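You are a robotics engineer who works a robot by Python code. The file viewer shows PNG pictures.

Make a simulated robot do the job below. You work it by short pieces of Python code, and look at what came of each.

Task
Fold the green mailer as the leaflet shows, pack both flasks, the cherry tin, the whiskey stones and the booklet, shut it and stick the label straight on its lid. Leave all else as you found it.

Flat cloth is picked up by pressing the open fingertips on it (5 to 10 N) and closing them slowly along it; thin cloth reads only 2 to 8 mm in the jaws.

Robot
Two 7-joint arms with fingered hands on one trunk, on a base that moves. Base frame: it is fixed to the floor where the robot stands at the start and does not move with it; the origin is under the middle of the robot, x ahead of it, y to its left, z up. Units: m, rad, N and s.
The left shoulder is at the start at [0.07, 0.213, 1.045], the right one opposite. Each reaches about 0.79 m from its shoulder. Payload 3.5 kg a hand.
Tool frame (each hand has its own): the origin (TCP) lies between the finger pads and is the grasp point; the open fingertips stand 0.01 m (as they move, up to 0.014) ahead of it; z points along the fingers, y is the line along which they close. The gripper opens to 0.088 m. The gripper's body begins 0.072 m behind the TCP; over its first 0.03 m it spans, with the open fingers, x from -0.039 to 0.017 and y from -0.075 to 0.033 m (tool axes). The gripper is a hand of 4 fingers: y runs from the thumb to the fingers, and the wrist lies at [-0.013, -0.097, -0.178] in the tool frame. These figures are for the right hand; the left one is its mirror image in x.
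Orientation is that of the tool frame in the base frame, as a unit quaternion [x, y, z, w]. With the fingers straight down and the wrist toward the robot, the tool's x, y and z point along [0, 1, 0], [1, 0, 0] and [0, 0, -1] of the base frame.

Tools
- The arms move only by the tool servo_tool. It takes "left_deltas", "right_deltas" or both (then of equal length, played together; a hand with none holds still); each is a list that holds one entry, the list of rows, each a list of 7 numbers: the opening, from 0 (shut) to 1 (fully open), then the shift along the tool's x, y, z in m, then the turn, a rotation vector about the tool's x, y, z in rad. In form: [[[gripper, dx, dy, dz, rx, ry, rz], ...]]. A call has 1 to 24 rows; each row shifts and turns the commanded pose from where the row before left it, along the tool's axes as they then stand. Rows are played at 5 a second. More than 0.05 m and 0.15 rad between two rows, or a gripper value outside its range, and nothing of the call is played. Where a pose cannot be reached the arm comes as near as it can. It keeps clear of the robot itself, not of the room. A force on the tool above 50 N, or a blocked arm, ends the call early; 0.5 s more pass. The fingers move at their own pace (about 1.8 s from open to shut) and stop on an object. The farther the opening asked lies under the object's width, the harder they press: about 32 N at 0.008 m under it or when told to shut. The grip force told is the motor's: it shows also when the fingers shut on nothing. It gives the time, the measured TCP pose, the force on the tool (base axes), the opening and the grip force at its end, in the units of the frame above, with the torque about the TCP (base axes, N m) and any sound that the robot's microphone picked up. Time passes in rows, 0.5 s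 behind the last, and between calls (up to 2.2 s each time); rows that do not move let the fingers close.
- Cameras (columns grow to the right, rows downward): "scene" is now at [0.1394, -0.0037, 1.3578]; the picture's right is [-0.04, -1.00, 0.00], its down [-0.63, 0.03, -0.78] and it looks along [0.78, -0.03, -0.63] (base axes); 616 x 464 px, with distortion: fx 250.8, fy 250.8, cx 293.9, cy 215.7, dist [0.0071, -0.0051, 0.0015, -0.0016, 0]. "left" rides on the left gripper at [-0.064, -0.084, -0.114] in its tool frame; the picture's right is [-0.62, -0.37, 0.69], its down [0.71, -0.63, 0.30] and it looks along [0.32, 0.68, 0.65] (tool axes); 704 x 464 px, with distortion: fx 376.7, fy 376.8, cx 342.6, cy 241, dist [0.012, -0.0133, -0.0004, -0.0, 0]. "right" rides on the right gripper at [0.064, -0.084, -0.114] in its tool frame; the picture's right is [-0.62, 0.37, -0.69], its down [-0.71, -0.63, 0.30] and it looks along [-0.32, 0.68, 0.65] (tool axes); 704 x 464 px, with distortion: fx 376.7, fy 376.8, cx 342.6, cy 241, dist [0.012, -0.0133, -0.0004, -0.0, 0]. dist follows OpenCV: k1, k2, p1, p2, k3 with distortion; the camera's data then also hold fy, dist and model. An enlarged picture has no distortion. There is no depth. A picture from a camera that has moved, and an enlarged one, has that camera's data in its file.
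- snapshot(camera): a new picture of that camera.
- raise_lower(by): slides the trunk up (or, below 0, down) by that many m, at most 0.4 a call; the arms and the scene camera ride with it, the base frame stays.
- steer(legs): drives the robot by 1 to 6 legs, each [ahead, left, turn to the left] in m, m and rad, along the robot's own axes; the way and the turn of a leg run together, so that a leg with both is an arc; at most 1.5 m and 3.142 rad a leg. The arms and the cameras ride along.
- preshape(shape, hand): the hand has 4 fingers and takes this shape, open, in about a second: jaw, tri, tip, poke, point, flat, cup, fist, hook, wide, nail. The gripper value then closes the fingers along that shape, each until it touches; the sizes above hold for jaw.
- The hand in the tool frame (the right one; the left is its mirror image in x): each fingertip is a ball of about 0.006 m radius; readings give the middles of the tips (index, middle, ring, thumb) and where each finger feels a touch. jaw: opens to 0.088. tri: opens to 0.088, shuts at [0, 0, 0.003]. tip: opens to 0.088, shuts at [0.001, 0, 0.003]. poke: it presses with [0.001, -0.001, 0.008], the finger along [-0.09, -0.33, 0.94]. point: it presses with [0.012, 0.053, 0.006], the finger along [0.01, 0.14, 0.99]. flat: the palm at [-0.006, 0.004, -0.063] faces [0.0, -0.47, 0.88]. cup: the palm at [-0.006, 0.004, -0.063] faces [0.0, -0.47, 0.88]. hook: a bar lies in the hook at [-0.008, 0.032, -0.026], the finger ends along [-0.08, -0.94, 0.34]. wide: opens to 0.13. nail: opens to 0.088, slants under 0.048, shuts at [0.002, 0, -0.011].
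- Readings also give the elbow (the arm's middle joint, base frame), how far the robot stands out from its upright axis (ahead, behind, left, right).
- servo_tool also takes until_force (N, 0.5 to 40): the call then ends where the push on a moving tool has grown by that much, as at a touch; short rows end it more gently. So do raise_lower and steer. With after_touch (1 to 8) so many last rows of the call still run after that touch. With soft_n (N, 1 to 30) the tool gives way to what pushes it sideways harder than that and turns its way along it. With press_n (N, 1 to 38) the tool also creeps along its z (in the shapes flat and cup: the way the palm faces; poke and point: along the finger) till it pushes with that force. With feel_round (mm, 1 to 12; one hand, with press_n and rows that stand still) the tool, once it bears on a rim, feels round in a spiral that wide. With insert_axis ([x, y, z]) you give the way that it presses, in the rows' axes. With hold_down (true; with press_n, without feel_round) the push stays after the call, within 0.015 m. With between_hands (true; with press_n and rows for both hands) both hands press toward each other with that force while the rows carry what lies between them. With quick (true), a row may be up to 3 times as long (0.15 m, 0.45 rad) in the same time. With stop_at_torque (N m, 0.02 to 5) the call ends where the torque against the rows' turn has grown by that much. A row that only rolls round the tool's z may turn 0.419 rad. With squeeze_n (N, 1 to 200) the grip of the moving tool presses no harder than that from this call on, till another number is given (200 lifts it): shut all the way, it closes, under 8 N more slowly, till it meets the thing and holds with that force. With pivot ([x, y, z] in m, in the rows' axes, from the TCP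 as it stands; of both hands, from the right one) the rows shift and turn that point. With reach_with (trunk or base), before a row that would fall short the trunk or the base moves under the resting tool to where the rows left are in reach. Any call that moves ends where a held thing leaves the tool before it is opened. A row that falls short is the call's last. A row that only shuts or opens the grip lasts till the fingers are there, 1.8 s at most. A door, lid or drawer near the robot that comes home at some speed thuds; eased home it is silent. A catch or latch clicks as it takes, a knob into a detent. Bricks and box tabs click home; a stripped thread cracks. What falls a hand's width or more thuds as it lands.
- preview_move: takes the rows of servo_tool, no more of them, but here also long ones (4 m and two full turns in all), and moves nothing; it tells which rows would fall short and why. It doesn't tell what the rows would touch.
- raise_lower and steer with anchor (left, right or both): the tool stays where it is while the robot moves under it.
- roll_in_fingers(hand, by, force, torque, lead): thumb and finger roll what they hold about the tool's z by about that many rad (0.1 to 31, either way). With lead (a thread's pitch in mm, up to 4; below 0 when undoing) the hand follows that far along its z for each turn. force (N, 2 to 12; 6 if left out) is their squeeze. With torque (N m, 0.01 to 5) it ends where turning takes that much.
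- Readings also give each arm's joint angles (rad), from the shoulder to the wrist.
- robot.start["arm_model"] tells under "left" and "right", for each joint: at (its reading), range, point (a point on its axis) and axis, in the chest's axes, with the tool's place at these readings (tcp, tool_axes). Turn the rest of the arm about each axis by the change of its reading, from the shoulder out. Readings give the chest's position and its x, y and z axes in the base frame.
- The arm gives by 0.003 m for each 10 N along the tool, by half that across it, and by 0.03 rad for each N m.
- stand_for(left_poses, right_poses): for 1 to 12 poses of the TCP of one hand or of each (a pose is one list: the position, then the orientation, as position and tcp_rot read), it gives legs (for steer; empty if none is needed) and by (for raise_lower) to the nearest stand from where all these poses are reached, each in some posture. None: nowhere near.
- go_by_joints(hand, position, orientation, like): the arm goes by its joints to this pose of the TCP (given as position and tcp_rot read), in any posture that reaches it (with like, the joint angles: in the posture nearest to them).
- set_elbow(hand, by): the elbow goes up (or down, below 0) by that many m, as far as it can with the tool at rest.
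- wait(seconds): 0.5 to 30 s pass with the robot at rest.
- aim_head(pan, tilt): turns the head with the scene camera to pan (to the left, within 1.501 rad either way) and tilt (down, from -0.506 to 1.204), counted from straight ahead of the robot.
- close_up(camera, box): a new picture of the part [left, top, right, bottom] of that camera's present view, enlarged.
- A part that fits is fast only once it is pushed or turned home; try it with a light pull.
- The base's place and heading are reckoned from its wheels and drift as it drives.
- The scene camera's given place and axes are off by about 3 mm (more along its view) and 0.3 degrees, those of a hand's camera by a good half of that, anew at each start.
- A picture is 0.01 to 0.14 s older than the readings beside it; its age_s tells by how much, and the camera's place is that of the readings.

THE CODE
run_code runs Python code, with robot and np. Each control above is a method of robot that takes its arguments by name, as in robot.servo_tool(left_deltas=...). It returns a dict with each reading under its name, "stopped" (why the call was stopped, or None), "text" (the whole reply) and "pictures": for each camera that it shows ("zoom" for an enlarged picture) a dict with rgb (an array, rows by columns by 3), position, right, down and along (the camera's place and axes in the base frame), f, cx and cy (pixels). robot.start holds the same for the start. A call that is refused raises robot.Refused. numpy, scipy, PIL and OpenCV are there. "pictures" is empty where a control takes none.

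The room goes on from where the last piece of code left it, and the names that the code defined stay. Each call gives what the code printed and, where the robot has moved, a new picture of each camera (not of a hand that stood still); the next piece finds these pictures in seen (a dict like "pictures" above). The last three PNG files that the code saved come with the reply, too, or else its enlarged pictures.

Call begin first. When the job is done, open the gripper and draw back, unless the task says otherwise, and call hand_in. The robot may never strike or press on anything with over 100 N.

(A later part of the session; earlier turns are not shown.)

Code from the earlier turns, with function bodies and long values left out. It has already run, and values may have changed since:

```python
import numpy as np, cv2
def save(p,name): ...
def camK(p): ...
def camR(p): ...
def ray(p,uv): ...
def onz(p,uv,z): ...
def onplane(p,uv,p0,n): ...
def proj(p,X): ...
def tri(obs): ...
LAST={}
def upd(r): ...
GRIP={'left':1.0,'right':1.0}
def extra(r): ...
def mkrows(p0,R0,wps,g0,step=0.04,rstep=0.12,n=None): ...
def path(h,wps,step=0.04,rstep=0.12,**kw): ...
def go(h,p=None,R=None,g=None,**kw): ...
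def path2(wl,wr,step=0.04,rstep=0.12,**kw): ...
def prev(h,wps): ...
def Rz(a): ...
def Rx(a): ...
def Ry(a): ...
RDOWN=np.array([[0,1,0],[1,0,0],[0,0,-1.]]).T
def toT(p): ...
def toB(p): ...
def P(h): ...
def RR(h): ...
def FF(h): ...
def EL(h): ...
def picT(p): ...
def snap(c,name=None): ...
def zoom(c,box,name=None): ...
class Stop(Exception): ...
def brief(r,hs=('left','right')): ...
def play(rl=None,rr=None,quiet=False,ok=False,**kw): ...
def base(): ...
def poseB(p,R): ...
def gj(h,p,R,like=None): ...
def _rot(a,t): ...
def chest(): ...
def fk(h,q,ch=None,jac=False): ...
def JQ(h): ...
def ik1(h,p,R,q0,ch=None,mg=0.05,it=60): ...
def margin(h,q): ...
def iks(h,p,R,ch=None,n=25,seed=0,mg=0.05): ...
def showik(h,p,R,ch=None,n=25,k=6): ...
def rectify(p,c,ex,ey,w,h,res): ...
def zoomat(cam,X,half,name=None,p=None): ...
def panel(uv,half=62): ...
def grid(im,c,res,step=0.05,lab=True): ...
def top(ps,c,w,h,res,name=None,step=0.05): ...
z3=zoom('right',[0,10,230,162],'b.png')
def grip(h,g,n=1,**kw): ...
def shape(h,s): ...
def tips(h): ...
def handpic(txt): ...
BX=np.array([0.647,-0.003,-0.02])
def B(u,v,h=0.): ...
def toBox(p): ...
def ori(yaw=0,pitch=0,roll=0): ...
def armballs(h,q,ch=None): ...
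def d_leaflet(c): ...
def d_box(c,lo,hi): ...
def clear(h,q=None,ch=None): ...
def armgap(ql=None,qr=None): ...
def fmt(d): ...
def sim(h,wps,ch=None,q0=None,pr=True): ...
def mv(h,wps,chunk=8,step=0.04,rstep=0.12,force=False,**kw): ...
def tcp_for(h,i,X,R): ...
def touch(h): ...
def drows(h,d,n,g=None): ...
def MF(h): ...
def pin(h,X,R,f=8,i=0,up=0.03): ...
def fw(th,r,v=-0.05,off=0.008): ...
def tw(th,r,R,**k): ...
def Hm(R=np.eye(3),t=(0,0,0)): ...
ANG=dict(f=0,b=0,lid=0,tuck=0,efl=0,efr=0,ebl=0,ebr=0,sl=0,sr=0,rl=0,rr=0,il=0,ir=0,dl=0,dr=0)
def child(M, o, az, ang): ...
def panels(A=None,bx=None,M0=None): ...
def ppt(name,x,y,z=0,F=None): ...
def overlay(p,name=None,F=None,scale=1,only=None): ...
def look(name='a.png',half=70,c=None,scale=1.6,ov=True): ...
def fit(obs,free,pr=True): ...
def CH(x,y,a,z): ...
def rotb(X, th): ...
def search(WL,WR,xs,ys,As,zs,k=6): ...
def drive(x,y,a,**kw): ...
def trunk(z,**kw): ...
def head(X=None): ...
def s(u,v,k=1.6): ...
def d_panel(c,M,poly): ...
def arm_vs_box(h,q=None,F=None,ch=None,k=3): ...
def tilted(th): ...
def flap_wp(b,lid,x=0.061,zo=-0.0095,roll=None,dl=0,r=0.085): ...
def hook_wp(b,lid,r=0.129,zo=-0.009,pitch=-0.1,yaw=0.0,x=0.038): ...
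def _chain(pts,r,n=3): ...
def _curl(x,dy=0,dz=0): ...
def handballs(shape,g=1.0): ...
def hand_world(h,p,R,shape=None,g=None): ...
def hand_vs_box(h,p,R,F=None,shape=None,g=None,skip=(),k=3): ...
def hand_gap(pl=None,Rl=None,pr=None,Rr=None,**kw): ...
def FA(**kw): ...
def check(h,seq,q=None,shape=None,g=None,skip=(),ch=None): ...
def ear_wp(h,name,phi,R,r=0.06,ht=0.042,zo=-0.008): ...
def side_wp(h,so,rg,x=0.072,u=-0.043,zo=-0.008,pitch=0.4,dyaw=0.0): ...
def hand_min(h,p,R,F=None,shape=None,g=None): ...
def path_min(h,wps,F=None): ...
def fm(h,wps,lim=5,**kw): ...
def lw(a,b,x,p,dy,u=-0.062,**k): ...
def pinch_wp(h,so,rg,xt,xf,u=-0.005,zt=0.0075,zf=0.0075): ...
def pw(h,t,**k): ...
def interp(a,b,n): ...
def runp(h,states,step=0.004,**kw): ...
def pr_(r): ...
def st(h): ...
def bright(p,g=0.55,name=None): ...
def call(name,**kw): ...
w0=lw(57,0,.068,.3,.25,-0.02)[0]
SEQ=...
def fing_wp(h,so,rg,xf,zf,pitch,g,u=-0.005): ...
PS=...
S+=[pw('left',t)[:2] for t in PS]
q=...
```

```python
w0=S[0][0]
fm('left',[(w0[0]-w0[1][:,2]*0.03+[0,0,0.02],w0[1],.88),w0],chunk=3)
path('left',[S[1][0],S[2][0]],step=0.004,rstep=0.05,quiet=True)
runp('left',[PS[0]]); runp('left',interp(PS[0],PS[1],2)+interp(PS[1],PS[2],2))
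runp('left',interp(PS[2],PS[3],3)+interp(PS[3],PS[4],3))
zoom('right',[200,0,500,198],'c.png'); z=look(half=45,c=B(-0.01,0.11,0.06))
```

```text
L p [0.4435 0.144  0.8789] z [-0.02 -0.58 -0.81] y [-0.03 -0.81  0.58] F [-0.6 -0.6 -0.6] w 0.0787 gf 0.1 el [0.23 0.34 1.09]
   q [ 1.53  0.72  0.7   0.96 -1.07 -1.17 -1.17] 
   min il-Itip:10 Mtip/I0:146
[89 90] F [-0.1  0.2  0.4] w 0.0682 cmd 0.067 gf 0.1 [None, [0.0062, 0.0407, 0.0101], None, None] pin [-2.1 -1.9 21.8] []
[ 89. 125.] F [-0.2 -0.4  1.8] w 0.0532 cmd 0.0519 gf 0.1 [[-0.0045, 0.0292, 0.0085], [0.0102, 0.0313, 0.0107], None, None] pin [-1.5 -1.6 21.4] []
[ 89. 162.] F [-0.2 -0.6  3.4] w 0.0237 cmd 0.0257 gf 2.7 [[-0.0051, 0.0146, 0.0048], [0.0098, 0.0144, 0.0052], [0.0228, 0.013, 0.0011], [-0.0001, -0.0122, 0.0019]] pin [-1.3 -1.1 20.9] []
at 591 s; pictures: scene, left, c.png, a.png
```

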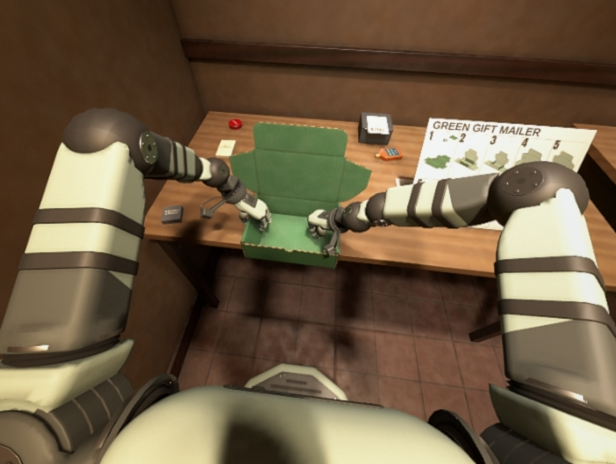

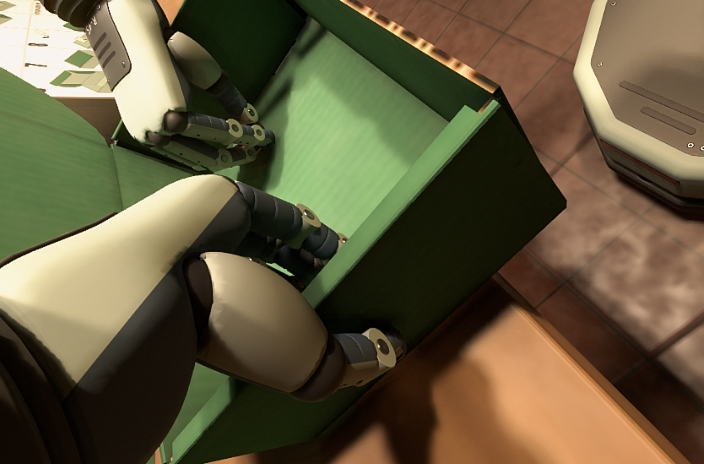

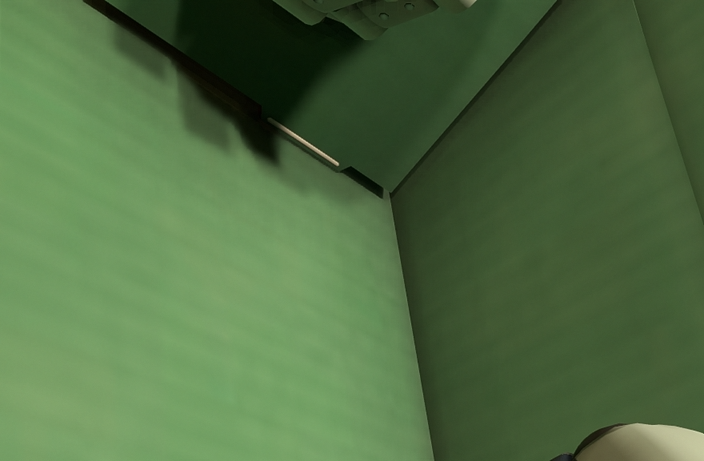

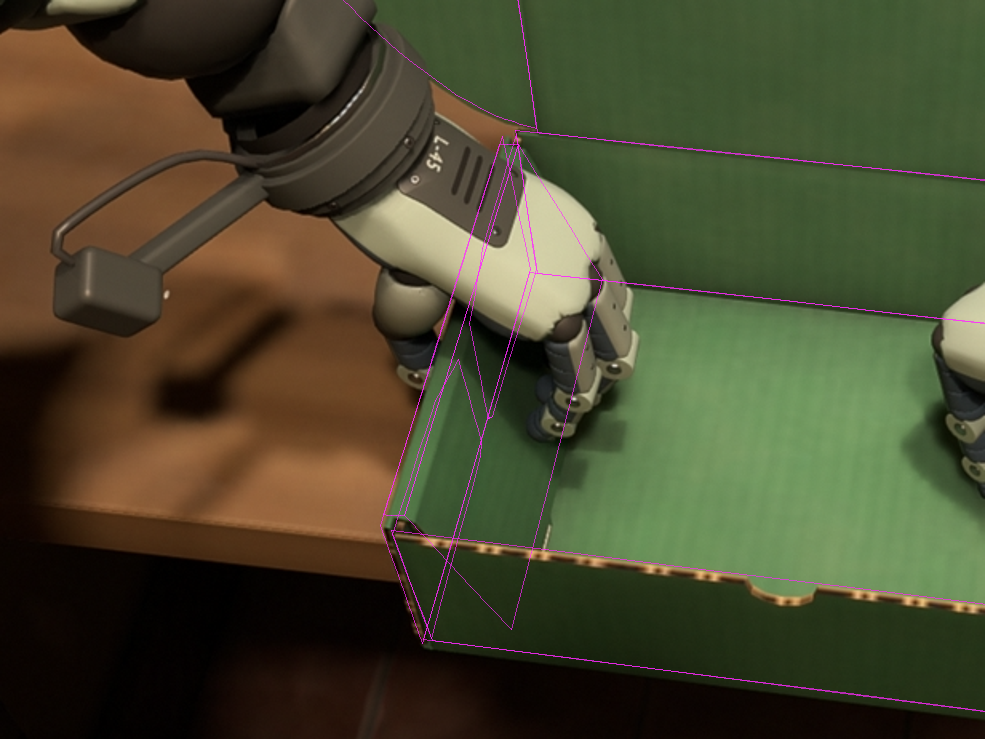

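```python
for t in [(90,168,.038,.050,.0075,.0075),(90,174,.037,.049,.0075,.0075),(90,180,.037,.048,.0075,.0075)]:
    w=pw('left',t)[0]; r=path('left',[w,(None,None,w[2]),(None,None,w[2])],step=0.003,rstep=0.05,quiet=True,squeeze_n=32)
    print(t[:2],'F',MF('left').round(1),'w',LAST['left_grip_width'],'cmd',round(w[2]*0.088,4),'gf',LAST['left_grip_force'])
r=grip('left',0.0,n=3,squeeze_n=32,quiet=True); st('left'); st('left')
p=bright(zoom('right',[270,0,400,86]),0.45,'a.png')
```

```text
(90, 168) F [ 0.1 -5.   5.5] w 0.024 cmd 0.0211 gf 10.7
(90, 174) F [-1.8 -8.9 11.5] w 0.0212 cmd 0.0161 gf 20.7
  HEARD click, click
(90, 180) F [-0.8 -5.9  8.5] w 0.0143 cmd 0.0114 gf 17.0
  HEARD click, click
F [ 1.7 -7.9  6.6] w 0.0118 gf 32.6 [[-0.0118, 0.1123, 0.0286], [-0.0062, 0.1303, 0.0362]] [[-0.0084, 0.0071, 0.0032], [0.0047, 0.0084, 0.0072], [0.023, 0.0054, 0.0011], [-0.0017, -0.005, 0.0004]]
[] {}
F [ 0.9 -8.2  6.5] w 0.0117 gf 32.1 [[-0.0132, 0.1144, 0.0276], [-0.0064, 0.1301, 0.034]] [[-0.0068, 0.0071, 0.0039], [0.0134, 0.008, 0.0071], [0.023, 0.005, 0.0001], [-0.0013, -0.0053, 0.0001]]
[] {}
at 597 s; pictures: scene, left, a.png
```

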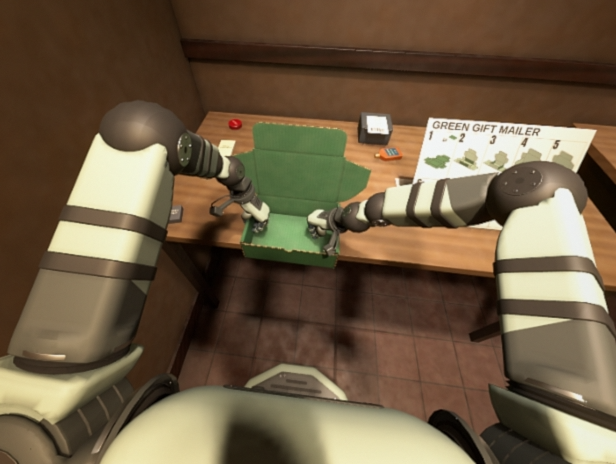

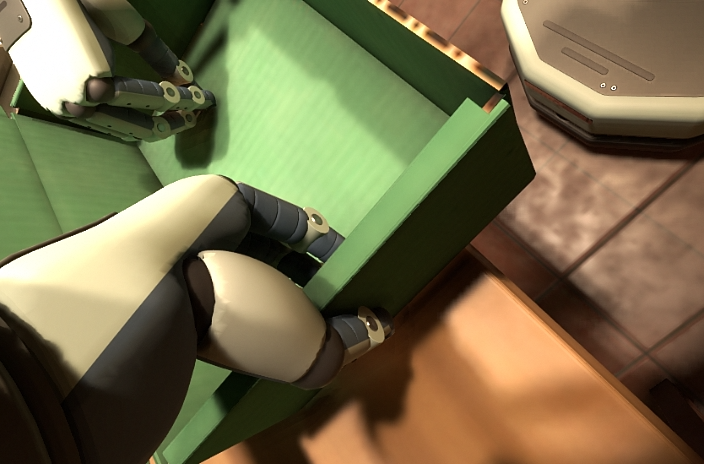

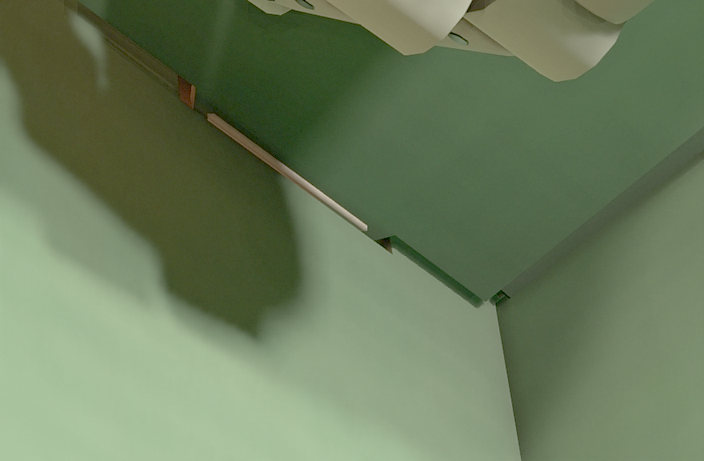

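```python
r=play(rl=drows('left',[0,0.002,0.001],2),quiet=True)
r=grip('left',0.2,n=2,quiet=True); st('left')
r=grip('left',0.42,n=2,quiet=True); st('left')
p=bright(zoom('right',[270,0,400,86]),0.45,'a.png')
ANG.update(sl=90,rl=90,il=90)
go('left',P('left')+[0,-0.003,0.02],ori(-np.pi/2,-0.15),quiet=True,step=0.008)
go('left',P('left')+[0,0,0.08],quiet=True,step=0.02)
go('right',P('right')+[0,0,0.02],quiet=True,step=0.01)
go('right',P('right')+[0,0,0.10],quiet=True,step=0.02)
```

```text
F [0.  0.  0.2] w 0.0175 gf 0.0 [[-0.0089, 0.1088, 0.0261], [-0.0038, 0.1373, 0.0365]] None
[] {}
F [0. 0. 0.] w 0.0357 gf 0.1 [[-0.0091, 0.0995, 0.0235], [-0.0044, 0.1461, 0.0402]] None
[] {}
at 608 s; pictures: scene, right, left, a.png
```

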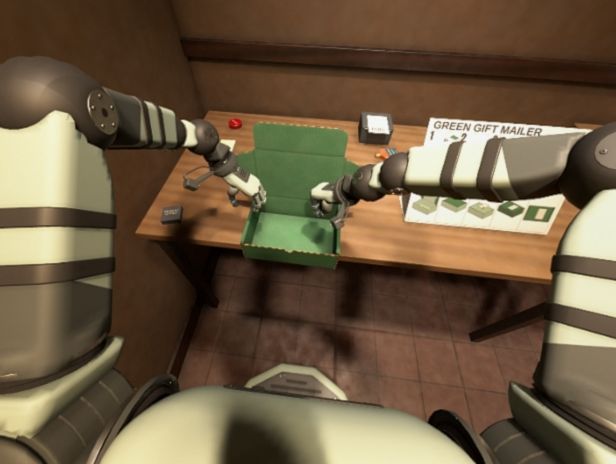

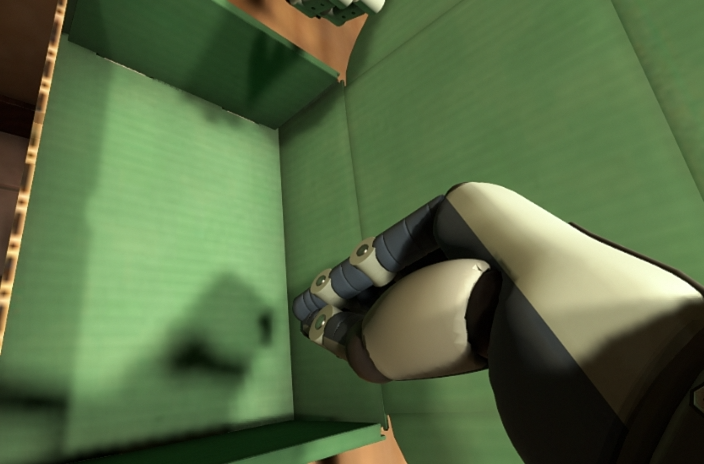

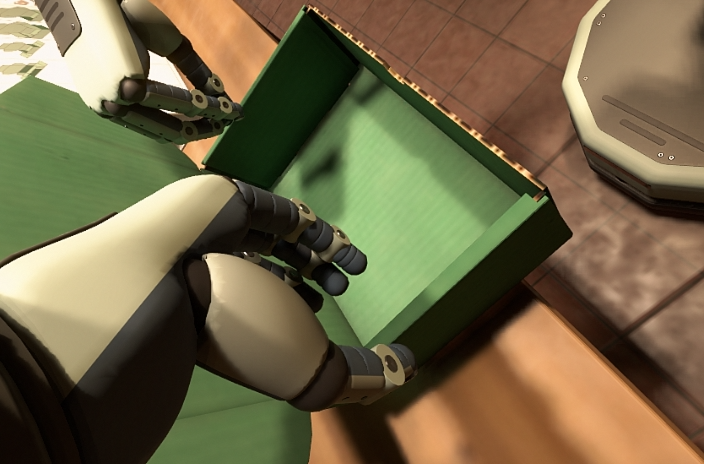

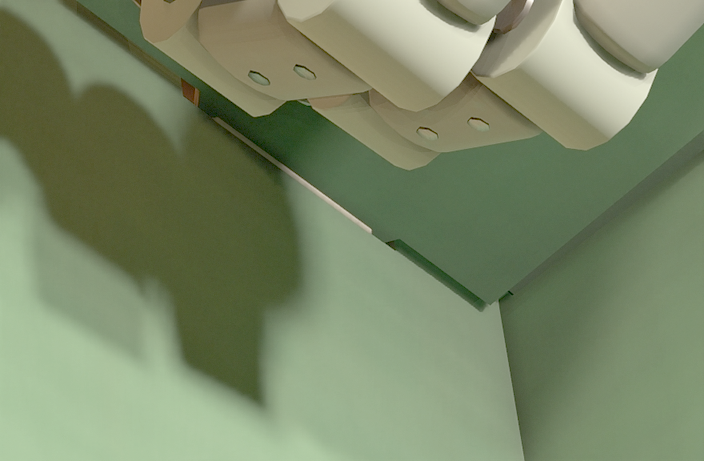

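```python
a=bright(zoomat('right',B(0,0.118,0),85),0.6); b=bright(zoomat('left',B(0,-0.118,0),70),0.45)
save(np.hstack([a['rgb'][:460],b['rgb'][:460]]),'a.png')
grip('left',0.0,quiet=True,squeeze_n=12)
RL=ori(-0.3,0.35); RRt=ori(0.3,0.35)
fm('left',[(B(-0.11,0.11,0.13),RL,None),(B(-0.108,0.10,0.025),RL,None)])
fm('right',[(B(-0.11,-0.11,0.13),RRt,None),(B(-0.108,-0.10,0.025),RRt,None)])
print(hand_vs_box('left',P('left'),RR('left')),hand_vs_box('right',P('right'),RR('right')))
```

```text
would touch (-8.0, 'f-R3:-8') (123.0, 'R0/I0:123')
Traceback (most recent call last):
  File "code101", line 6, in <module>
    fm('left',[(B(-0.11,0.11,0.13),RL,None),(B(-0.108,0.10,0.025),RL,None)])
    ~~^^^^^^^^^^^^^^^^^^^^^^^^^^^^^^^^^^^^^^^^^^^^^^^^^^^^^^^^^^^^^^^^^^^^^^
Stop: box
at 610 s; pictures: scene, left, a.png
```

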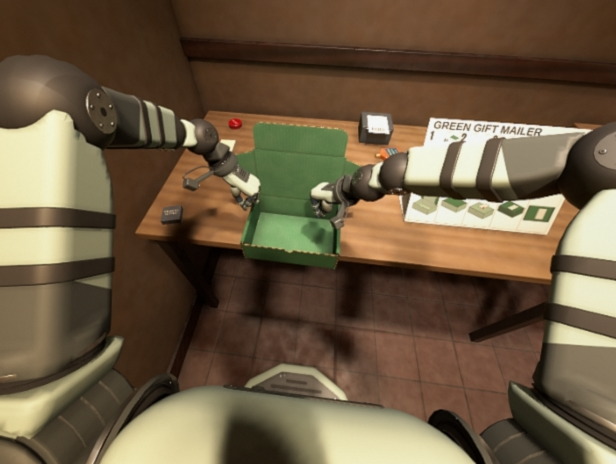

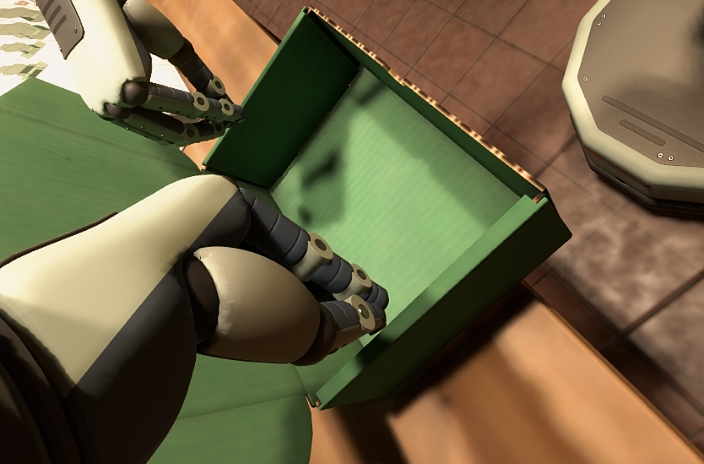

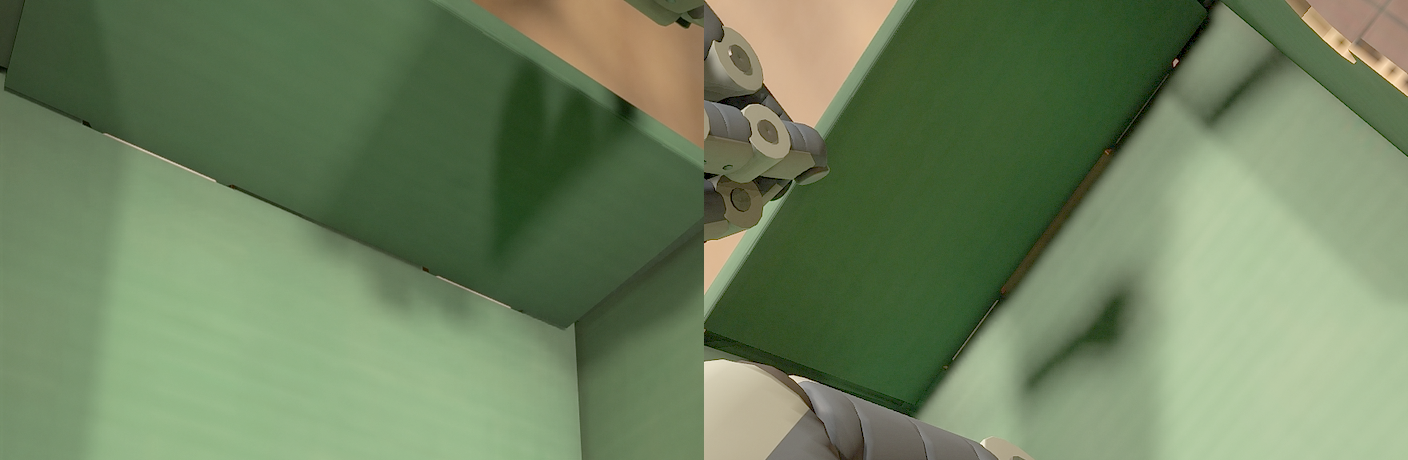

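```python
for h,sg in(('left',1),('right',-1)):
    R=ori(-sg*np.pi/2,0.1)
    fm(h,[(B(-0.008,sg*0.1205,0.11),R,None),(B(-0.008,sg*0.1205,0.096),R,None)],lim=2)
    go(h,P(h)+[0,0,-0.02],step=0.002,until_force=2,quiet=True); z0=P(h)[2]
    grip(h,0.0,n=5,press_n=12,quiet=True); print(h,toBox(tips(h))[:,2],P(h)[2]-z0,touch(h))
    go(h,P(h)+[0,0,0.035],quiet=True)
fm('left',[(B(-0.125,0.11,0.12),RL,None),(B(-0.12,0.095,0.025),RL,None)])
fm('right',[(B(-0.125,-0.11,0.12),RRt,None),(B(-0.12,-0.095,0.025),RRt,None)])
print(hand_vs_box('left',P('left'),RR('left')),hand_vs_box('right',P('right'),RR('right')))
z=look(half=85,c=B(0.0,0.0,0.06))
```

```text
L p [0.4373 0.1183 0.8788] z [-0.   -0.1  -0.99] y [-0.04 -0.99  0.1 ] F [ 0.8  0.6 -0.4] w 0.0 gf 12.0 el [0.25 0.25 1.24]
   q [ 2.11  0.32 -0.03  1.43 -0.8  -0.73 -1.35] 
   min sl-Ttip:10 R0/I0:123
L p [0.4403 0.1184 0.8731] z [-0.   -0.1  -0.99] y [-0.04 -0.99  0.1 ] F [0.1 0.5 0.3] w 0.0 gf 12.0 el [0.25 0.25 1.23]
  !! stopped in row 5 (left hand): the force on the tool changed by as much as was asked; the commanded pose now lies on the row's line, as far along as the tool got []
left [0.0855 0.0847 0.0892 0.0876] -0.0015999999999999348 None
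R p [ 0.4278 -0.1227  0.8779] z [ 0.    0.1  -0.99] y [0.04 0.99 0.1 ] F [-0.6 -0.4 -0.6] w 0.0 gf 11.9 el [ 0.24 -0.37  1.23]
   q [ 2.07  0.43  0.54  1.62 -0.09 -0.58 -1.56] 
   min sr-Ttip:10 R2/I0:132
R p [ 0.4274 -0.1225  0.8723] z [ 0.    0.1  -0.99] y [0.04 0.99 0.1 ] F [ 0.4 -0.1  0.5] w 0.0 gf 12.8 el [ 0.24 -0.37  1.22]
  !! stopped in row 6 (right hand): the force on the tool changed by as much as was asked; the commanded pose now lies on the row's line, as far along as the tool got []
right [0.0859 0.0862 0.0886 0.0885] -0.0004999999999999449 [None, None, None, [0.0005, -0.0016, 0.0054]]
left hand would fall short: row 1, 2 (row 1: joint 4 at its end (1 is at the shoulder); short by 0.018 m and 0.175 rad; another posture of the arm reaches the last pose; with reach_with the robot looks for a place from which the rows are in reach)
left fingertips at the last pose, as now bent (base frame): [[0.68, -0.138, 0.806], [0.692, -0.127, 0.806], [0.695, -0.114, 0.809], [0.686, -0.132, 0.808]]
Traceback (most recent call last):
  File "code102", line 8, in <module>
    fm('left',[(B(-0.125,0.11,0.12),RL,None),(B(-0.12,0.095,0.025),RL,None)])
    ~~^^^^^^^^^^^^^^^^^^^^^^^^^^^^^^^^^^^^^^^^^^^^^^^^^^^^^^^^^^^^^^^^^^^^^^^
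Stop: preview
at 625 s; pictures: scene, right, left
```

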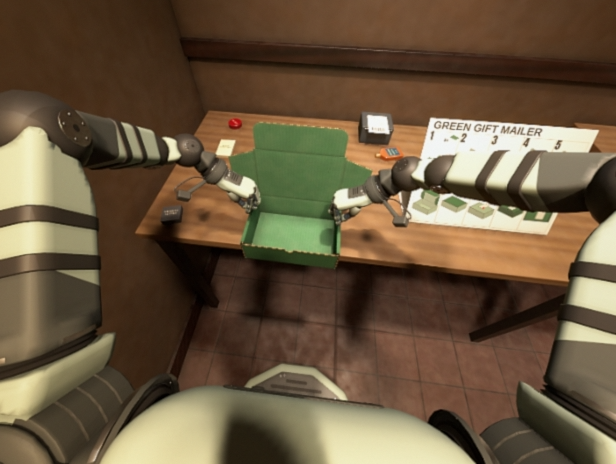

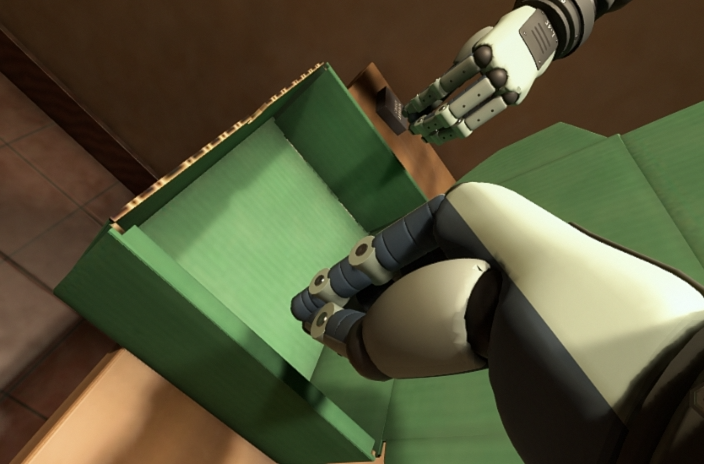

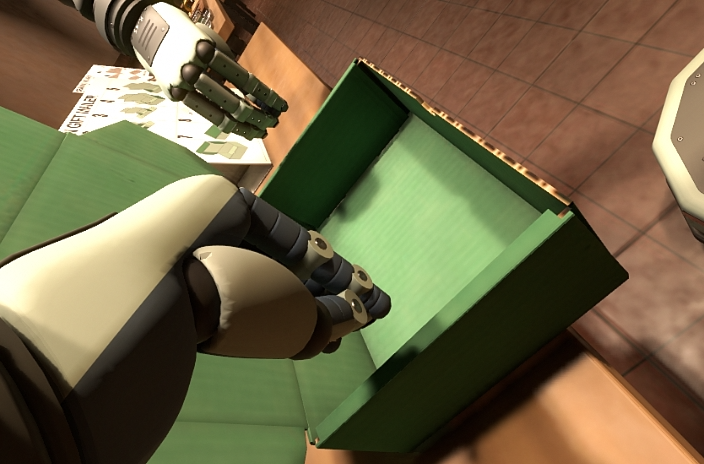

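```python
path2([(None,None,0.45)],[(None,None,0.45)],quiet=True)
RL=ori(-np.pi/2,0); RRt=ori(np.pi/2,0)
path2([(B(-0.01,0.121,0.11),RL,None),(B(-0.01,0.121,0.055),RL,None)],[(B(-0.01,-0.122,0.11),RRt,None),(B(-0.01,-0.122,0.055),RRt,None)],step=0.015)
r=play([[0.0,0,0,0,0,0,0]]*2,[[0.0,0,0,0,0,0,0]]*2,squeeze_n=6)
gl=toBox(P('left')); gr=toBox(P('right')); BX[0]+=0.04; BX[2]=-0.02
path2([(B(*gl)+[0,0,0.001],ori(-np.pi/2,0),None)],[(B(*gr)+[0,0,0.001],ori(np.pi/2,0),None)],step=0.008)
b0=base(); drive(b0[0]+0.08,b0[1],b0[2]); brief(LAST); BX[:2]+=base()[:2]-b0[:2]
r=play([[0.45,0,0,0,0,0,0]]*2,[[0.45,0,0,0,0,0,0]]*2,squeeze_n=200)
path2([(P('left')+[0,0,0.06],None,None)],[(P('right')+[0,0,0.06],None,None)],step=0.02,quiet=True)
path2([(P('left')+[-0.06,0.06,0.03],None,None)],[(P('right')+[-0.08,-0.06,0.03],None,None)],quiet=True)
head(); z=look(half=85,c=B(0.02,0.0,0.08))
```

```text
L p [0.4378 0.1196 0.8386] z [-0. -0. -1.] y [-0.04 -1.    0.  ] F [ 0.5 -0.3  0.1] w 0.0382 gf 0.0 el [0.26 0.23 1.23]
R p [ 0.4288 -0.1238  0.8378] z [ 0.  0. -1.] y [0.04 1.   0.  ] F [0. 0. 0.] w 0.0392 gf 0.1 el [ 0.26 -0.35  1.22]
L p [0.4373 0.1196 0.8391] z [-0. -0. -1.] y [-0.04 -1.    0.  ] F [-0.9 -2.6  0.1] w 0.0031 gf 5.4 el [0.26 0.23 1.23]
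R p [ 0.427  -0.1225  0.8377] z [ 0.  0. -1.] y [0.04 1.   0.  ] F [-0.2  3.2  0.2] w 0.0051 gf 6.3 el [ 0.26 -0.35  1.22]
L p [0.4733 0.1199 0.8392] z [-0.  0. -1.] y [-0.02 -1.   -0.  ] F [-0.3 -5.4  0.1] w 0.0028 gf 5.8 el [0.27 0.24 1.2 ]
R p [ 0.4689 -0.1241  0.8387] z [-0. -0. -1.] y [ 0.03  1.   -0.  ] F [ 0.4  5.6 -0.2] w 0.0046 gf 6.1 el [ 0.27 -0.33  1.2 ]
base [-0.0013 -0.0517 -0.001 ] None []
L p [0.5521 0.1178 0.8393] z [-0.    0.01 -1.  ] y [-0.02 -1.   -0.01] F [-1.1 -5.1  0.8] w 0.0046 gf 6.5 el [0.35 0.23 1.2 ]
R p [ 0.5476 -0.1246  0.8379] z [-0. -0. -1.] y [ 0.03  1.   -0.  ] F [-0.   6.  -0.5] w 0.0041 gf 5.9 el [ 0.35 -0.33  1.2 ]
L p [0.5523 0.1181 0.8397] z [-0.  0. -1.] y [-0.02 -1.   -0.  ] F [-0.4  1.1 -0.1] w 0.038 gf 0.1 el [0.35 0.23 1.2 ]
R p [ 0.5472 -0.1232  0.838 ] z [-0. -0. -1.] y [ 0.03  1.   -0.  ] F [-0.4 -0.2 -0.5] w 0.0383 gf 0.1 el [ 0.35 -0.33  1.2 ]
at 641 s; pictures: scene, right, left, a.png
```

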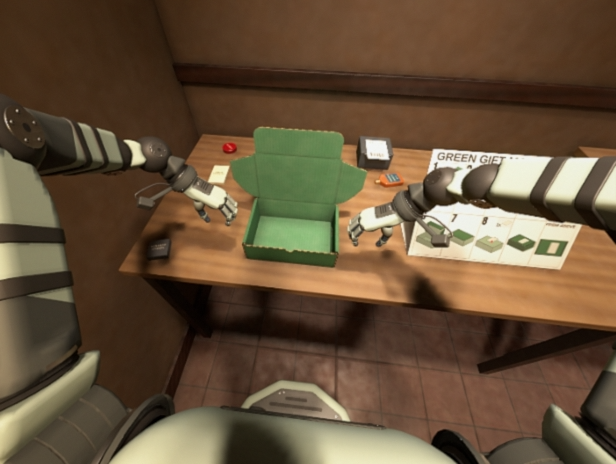

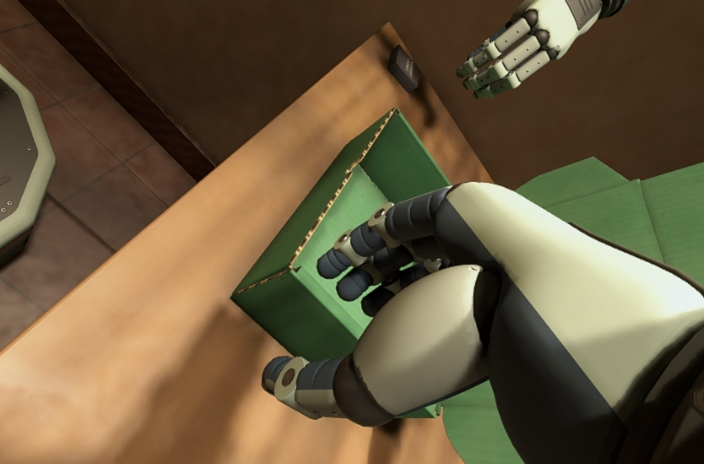

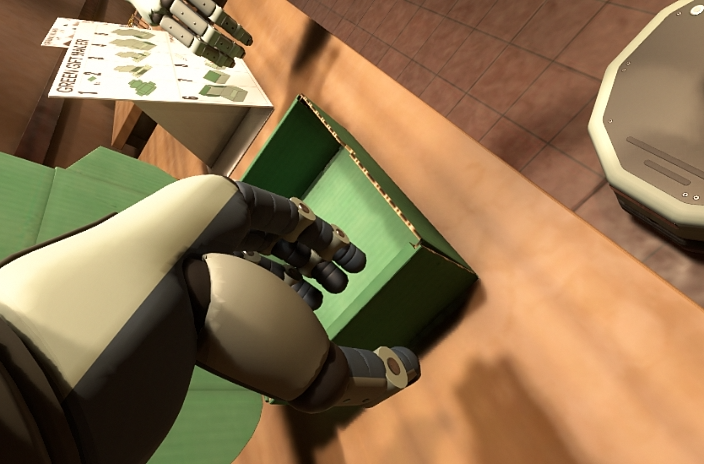

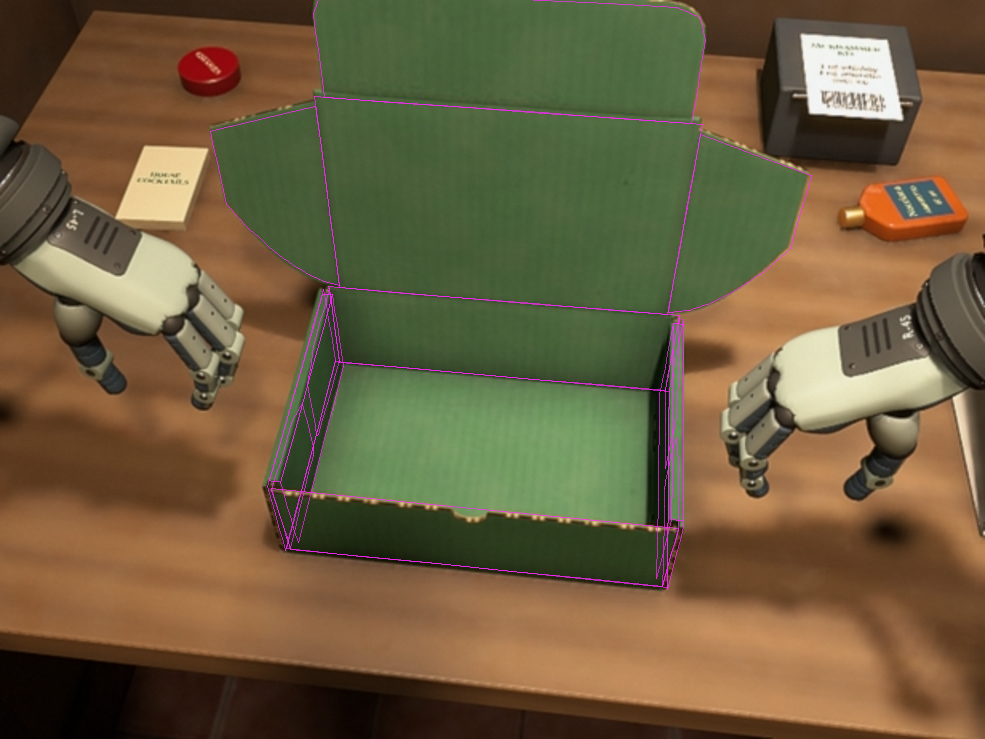

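```python
sc=snap('scene')
zs1=zoomat('scene',[0.48,0.39,0.8],39,p=sc); zr1=zoomat('right',[0.48,0.39,0.8],39)
save(np.hstack([zs1['rgb'][:460],zr1['rgb'][:460]]),'a.png')
zs2=zoomat('scene',[0.89,0.31,0.79],39,'b.png',p=sc); zs3=zoomat('scene',[0.90,-0.30,0.81],39,'c.png',p=sc)
```

```text
at 641 s; pictures: a.png, b.png, c.png
```

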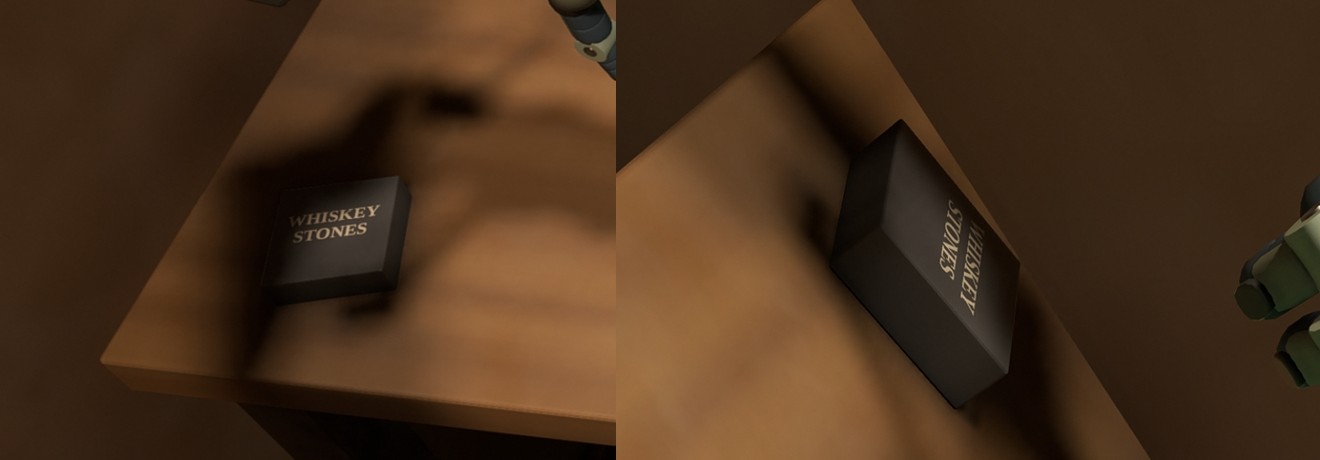

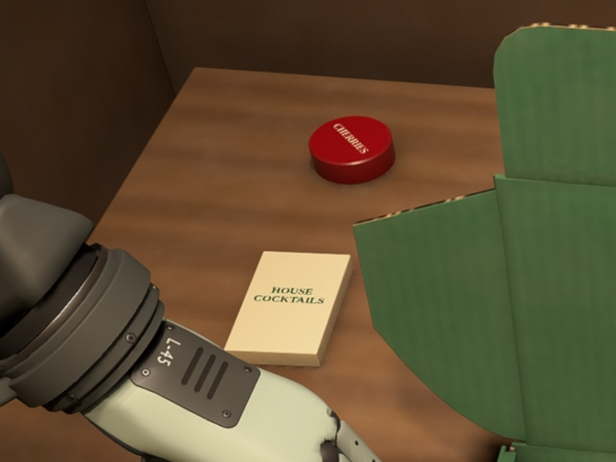

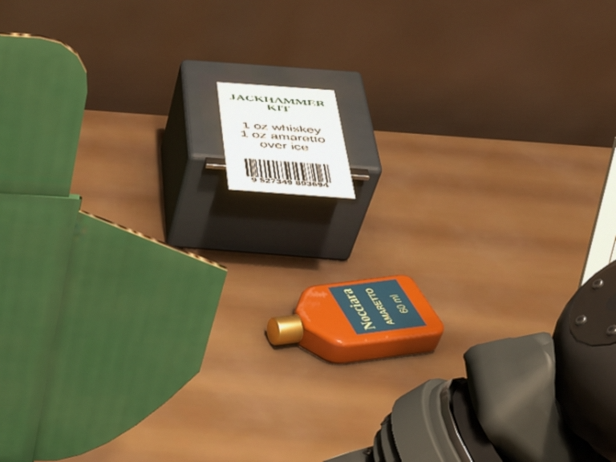

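```python
print('stones')
for a,b in [((384,268),(878-616,226)),((399,178),(1009-616,373)),((287,185),(1021-616,264)),((261,286),(902-616,120)),((395,290),(831-616,268))]: print(tri([(zs1,a),(zr1,b)]))
def height(p,bot,top_):
    X=onz(p,bot,0.78); o,v=ray(p,top_); t=((X-o)[:2]@v[:2])/(v[:2]@v[:2]); return X,(o+v*t)[2]-0.78
print('book',height(zs2,(320,366),(318,354)))
for uv in [(263,252),(350,254),(318,354),(226,350)]: print(onz(zs2,uv,0.791))
print('tin',height(zs2,(348,183),(343,165)))
for uv in [(309,146),(391,134),(343,165),(357,116)]: print(onz(zs2,uv,0.799))
print('flask',height(zs3,(388,358),(392,337)))
for uv in [(326,288),(407,282),(424,325),(341,333),(268,329),(443,320)]: print(onz(zs3,uv,0.80))
print('disp',height(zs3,(355,259),(381,176)),height(zs3,(167,247),(187,166)))
print(tri([(zs3,(356,198)),(z3,(160,420))]),tri([(zs3,(334,86)),(z3,(266,202))]),tri([(zs3,(217,83)),(z3,(31,78))]))
```

```text
stones
(array([0.4606, 0.344 , 0.7996]), [0.0018, 0.0018])
(array([0.5131, 0.3585, 0.7997]), [0.0001, 0.0001])
(array([0.5003, 0.4095, 0.8017]), [0.002, 0.002])
(array([0.4466, 0.3977, 0.7999]), [0.001, 0.001])
(array([0.4608, 0.346 , 0.7809]), [0.0005, 0.0005])
book (array([0.7725, 0.2707, 0.78  ]), np.float64(0.009744683757843209))
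[0.8626 0.3309 0.791 ]
[0.8659 0.274  0.791 ]
[0.7716 0.2693 0.791 ]
[0.7698 0.3263 0.791 ]
tin (array([0.9535, 0.3005, 0.78  ]), np.float64(0.015057856383987822))
[0.9671 0.3276 0.799 ]
[0.9861 0.2745 0.799 ]
[0.9481 0.2987 0.799 ]
[1.0048 0.3035 0.799 ]
flask (array([ 0.8214, -0.3463,  0.78  ]), np.float64(0.01630841040728659))
[ 0.8595 -0.3085  0.8   ]
[ 0.8699 -0.3596  0.8   ]
[ 0.8309 -0.3632  0.8   ]
[ 0.819  -0.3121  0.8   ]
[ 0.8185 -0.2686  0.8   ]
[ 0.8365 -0.3755  0.8   ]
disp (array([ 0.9138, -0.3399,  0.78  ]), np.float64(0.06512510757005208)) (array([ 0.9147, -0.2184,  0.78  ]), np.float64(0.06458560749582765))
(array([ 0.8846, -0.3122,  0.853 ]), [0.0039, 0.0039]) (array([ 0.9936, -0.313 ,  0.8585]), [0.0037, 0.0037]) (array([ 0.9943, -0.2382,  0.857 ]), [0.0048, 0.0048])
at 641 s; pictures: none, as the robot has not moved
```

```python
lib17=r'''
WALLY=0.513
def clear(h,q=None,ch=None):
    bs=armballs(h,JQ(h) if q is None else q,ch)
    return dict(wall=min(WALLY-0.018*(c[0]-0.0)-c[1]-r for c,r in bs), leaf=min(min(d_leaflet(c),d_leaflet(c+[0,0.008,0]))-r for c,r in bs),
      table=min(d_box(c,[0.385,-0.96,0.72],[1.08,0.47,0.78])-r for c,r in bs), disp=min(d_box(c,[0.91,-0.34,0.78],[1.04,-0.21,0.86])-r for c,r in bs), back=min(1.09-c[0]-r for c,r in bs))
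def oriT(yaw=0,pitch=0,roll=0): return Rz(yaw)@Rx(roll)@Ry(-pitch)@RDOWN
'''
open('lib17.py','w').write(lib17); exec(lib17)
ST=np.array([0.480,0.377,0.78]); Rs=oriT(0.27,0)
def gpos(h,c,R,z): # centre of three fingers and thumb over c
    p=np.array([c[0],c[1],z])+R@np.array([0.004 if h=='right' else -0.004,0,0]); return p
w=[([0.47,0.28,0.90],oriT(-0.4),0.9),(gpos('left',ST,Rs,0.86),Rs,0.9),(gpos('left',ST,Rs,0.794),Rs,0.9)]
sim('left',w); print(prev('left',w))
for b in [(-0.05,-0.05,0,1.12),(-0.05,-0.08,0,1.12),(0,-0.08,-0.2,1.12),(-0.05,-0.05,0,1.05)]: print(b,end=' '); sim('left',w,ch=CH(*b))
```

```text
left sim err 0.000 mg 0.40 table 0.045 q [ 2.22  0.52 -0.35  1.87 -0.21  0.35 -0.36] el [0.29 0.32 1.25]
every row is in reach
left fingertips at the last pose, as now bent (base frame): [[0.906, 0.112, 0.788], [0.904, 0.126, 0.788], [0.903, 0.14, 0.792], [0.853, 0.111, 0.789]]
(-0.05, -0.05, 0, 1.12) left sim err 0.000 mg 0.52 table 0.044 q [ 2.12  0.49 -0.23  1.66 -0.12  0.23 -0.27] el [0.25 0.31 1.23]
(-0.05, -0.08, 0, 1.12) left sim err 0.000 mg 0.53 table 0.044 q [ 2.11  0.56 -0.24  1.58 -0.15  0.17 -0.33] el [0.24 0.3  1.22]
(0, -0.08, -0.2, 1.12) left sim err 0.000 mg 0.24 table 0.044 q [ 2.43  0.83 -0.65  1.87 -0.28  0.31 -0.56] el [0.29 0.31 1.25]
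(-0.05, -0.05, 0, 1.05) left sim err 0.000 mg 0.35 table 0.044 q [ 2.33  0.42 -0.32  1.75 -0.12  0.12 -0.24] el [0.23 0.29 1.21]
at 641 s; pictures: scene
```

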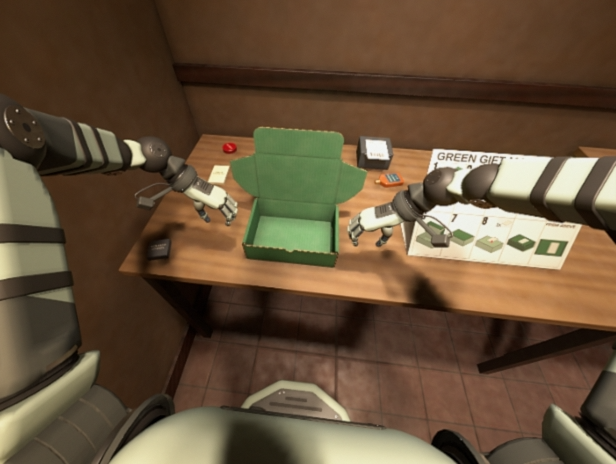

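```python
fm('left',w[:2],chunk=3)
pl=snap('left'); zz=zoomat('left',[0.48,0.377,0.80],130,p=pl)
top([pl,zz],[0.48,0.377,0.80],0.14,0.14,0.0002,'a.png',step=0.01); print(tips('left'))
```

```text
L p [0.4799 0.375  0.8583] z [-0. -0. -1.] y [ 0.96  0.27 -0.  ] F [0.4 0.1 0.2] w 0.0797 gf 0.1 el [0.26 0.3  1.3 ]
   q [ 2.44  0.45 -0.44  1.96 -0.19  0.24 -0.34] 
   min rl-Mtip:63 M3/R3:268
[[0.5246 0.3825 0.8538]
 [0.5196 0.3964 0.8561]
 [0.5179 0.4097 0.8573]
 [0.4355 0.3628 0.8562]]
at 647 s; pictures: scene, left, a.png
```

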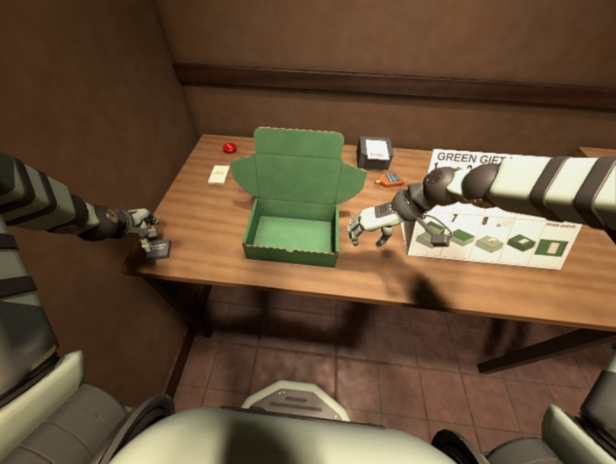

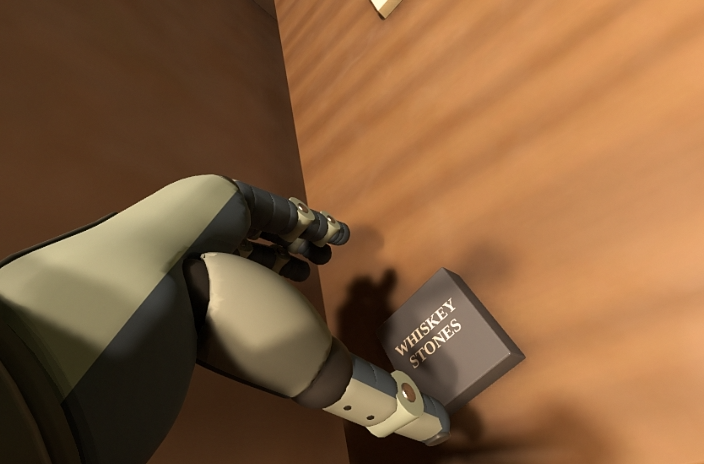

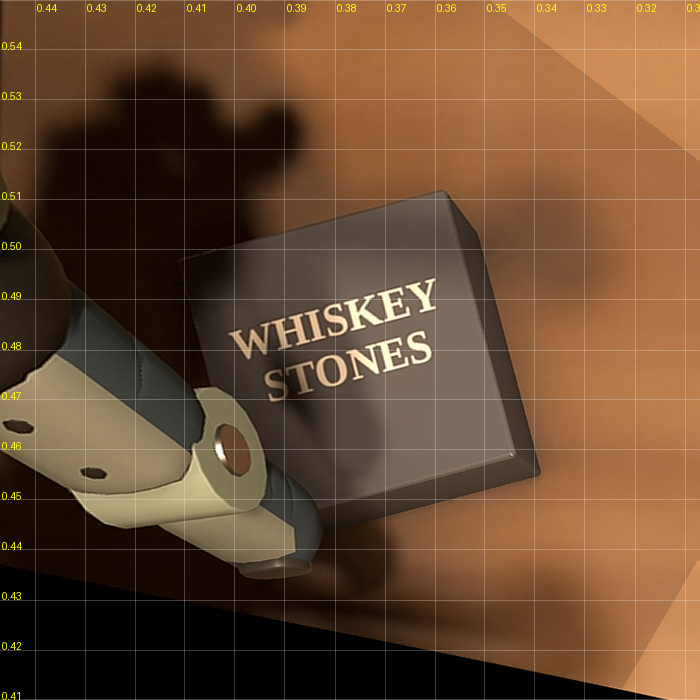

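```python
ST=np.array([0.4785,0.3775,0.78])
go('left',gpos('left',ST,Rs,0.7945),step=0.012,until_force=4)
grip('left',0.0,squeeze_n=12); print(touch('left'))
go('left',P('left')+[0,0,0.03],step=0.01,quiet=True); go('left',P('left')+[0,0,0.09]); r=call('wait',seconds=0.8); print(MF('left'),touch('left'))
```

```text
L p [0.4802 0.3724 0.793 ] z [-0. -0. -1.] y [ 0.96  0.27 -0.  ] F [ 0.3 -0.2  0.2] w 0.0797 gf 0.2 el [0.29 0.31 1.25]
L p [0.4803 0.3724 0.7931] z [ 0.  0. -1.] y [0.96 0.27 0.  ] F [-0.4 -0.7  0. ] w 0.0563 gf 12.0 el [0.29 0.31 1.25]
[[-0.0058, 0.0308, 0.0008], [0.0098, 0.0316, 0.0028], [0.0227, 0.0306, -0.0003], [-0.0003, -0.0251, 0.0031]]
L p [0.4799 0.3729 0.9168] z [-0. -0. -1.] y [ 0.96  0.27 -0.  ] F [ 0.1 -1.  -0.7] w 0.0558 gf 11.5 el [0.23 0.28 1.34]
[-0.2402 -0.0178 -1.41  ] [[-0.0051, 0.031, 0.0032], [0.009, 0.03, 0.0038], [0.0232, 0.0296, 0.001], [0.0001, -0.0247, 0.0032]]
at 655 s; pictures: scene, left
```

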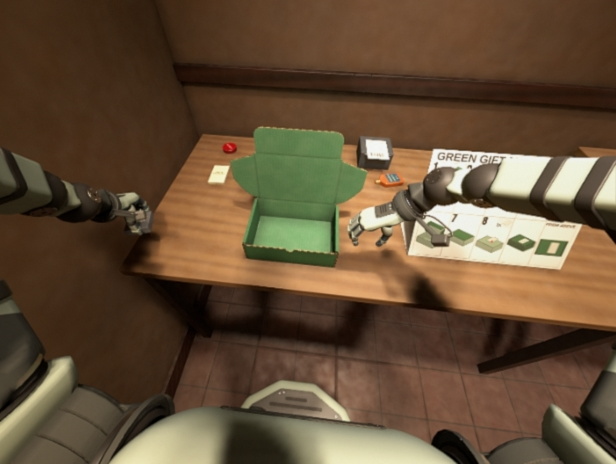

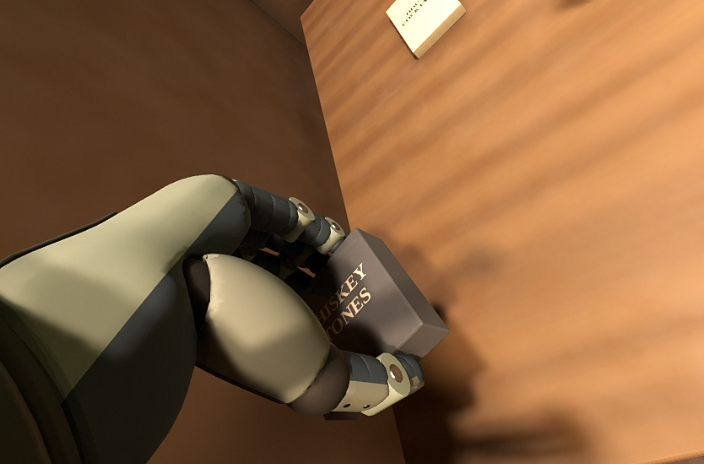

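```python
R0=ori(0,0)
GRIP['left']=0.0
wp=[(B(-0.03,0.20,0.135),ori(0.1),None),(B(0.017,0.054,0.125),R0,None),(B(0.017,0.054,0.03),R0,None)]
for w_ in wp: print(hand_vs_box('left',w_[0],w_[1],g=0.75))
print(hand_vs_box('left',B(0.017,0.054,0.013),R0,g=0.76,k=5))
mv('left',wp,step=0.025)
go('left',B(0.017,0.054,0.006),step=0.003,until_force=2.5); print(toBox(P('left')))
grip('left',0.76,n=2); 
go('left',P('left')+[0,0,0.04],step=0.012,quiet=True)
z=look(half=60,c=B(0.0,0.03,0.03))
```

```text
dl-M3:69 sl-Ttip:85 rl-Ttip:85
lid-M3:14 dl-R3:35 b-Mtip:47
b-M3:10 lid-R3:15 base-Itip:21
base-Itip:4 b-M3:9 lid-R2:24 rl-P10:29 il-P10:29
L p [0.5772 0.0509 0.8092] z [ 0.  0. -1.] y [ 1.   -0.02  0.  ] F [-0.1  1.1 -1.2] w 0.0558 gf 11.8 el [0.33 0.1  1.24]
   q [ 2.12 -0.19  0.16  1.68  0.18  0.21  0.19] table 0.062
L p [0.5785 0.0489 0.7959] z [ 0.  0. -1.] y [ 1.   -0.02  0.  ] F [0.5 0.5 0. ] w 0.0558 gf 12.4 el [0.34 0.1  1.23]
  !! stopped in row 6 (left hand): the force on the tool changed by as much as was asked; the commanded pose now lies on the row's line, as far along as the tool got []
[0.0184 0.0528 0.0129]
L p [0.5784 0.0491 0.7962] z [ 0.  0. -1.] y [ 1.   -0.02  0.  ] F [ 0.5 -0.7  0.1] w 0.0695 gf 0.1 el [0.34 0.1  1.23]
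at 666 s; pictures: scene, left, a.png
```

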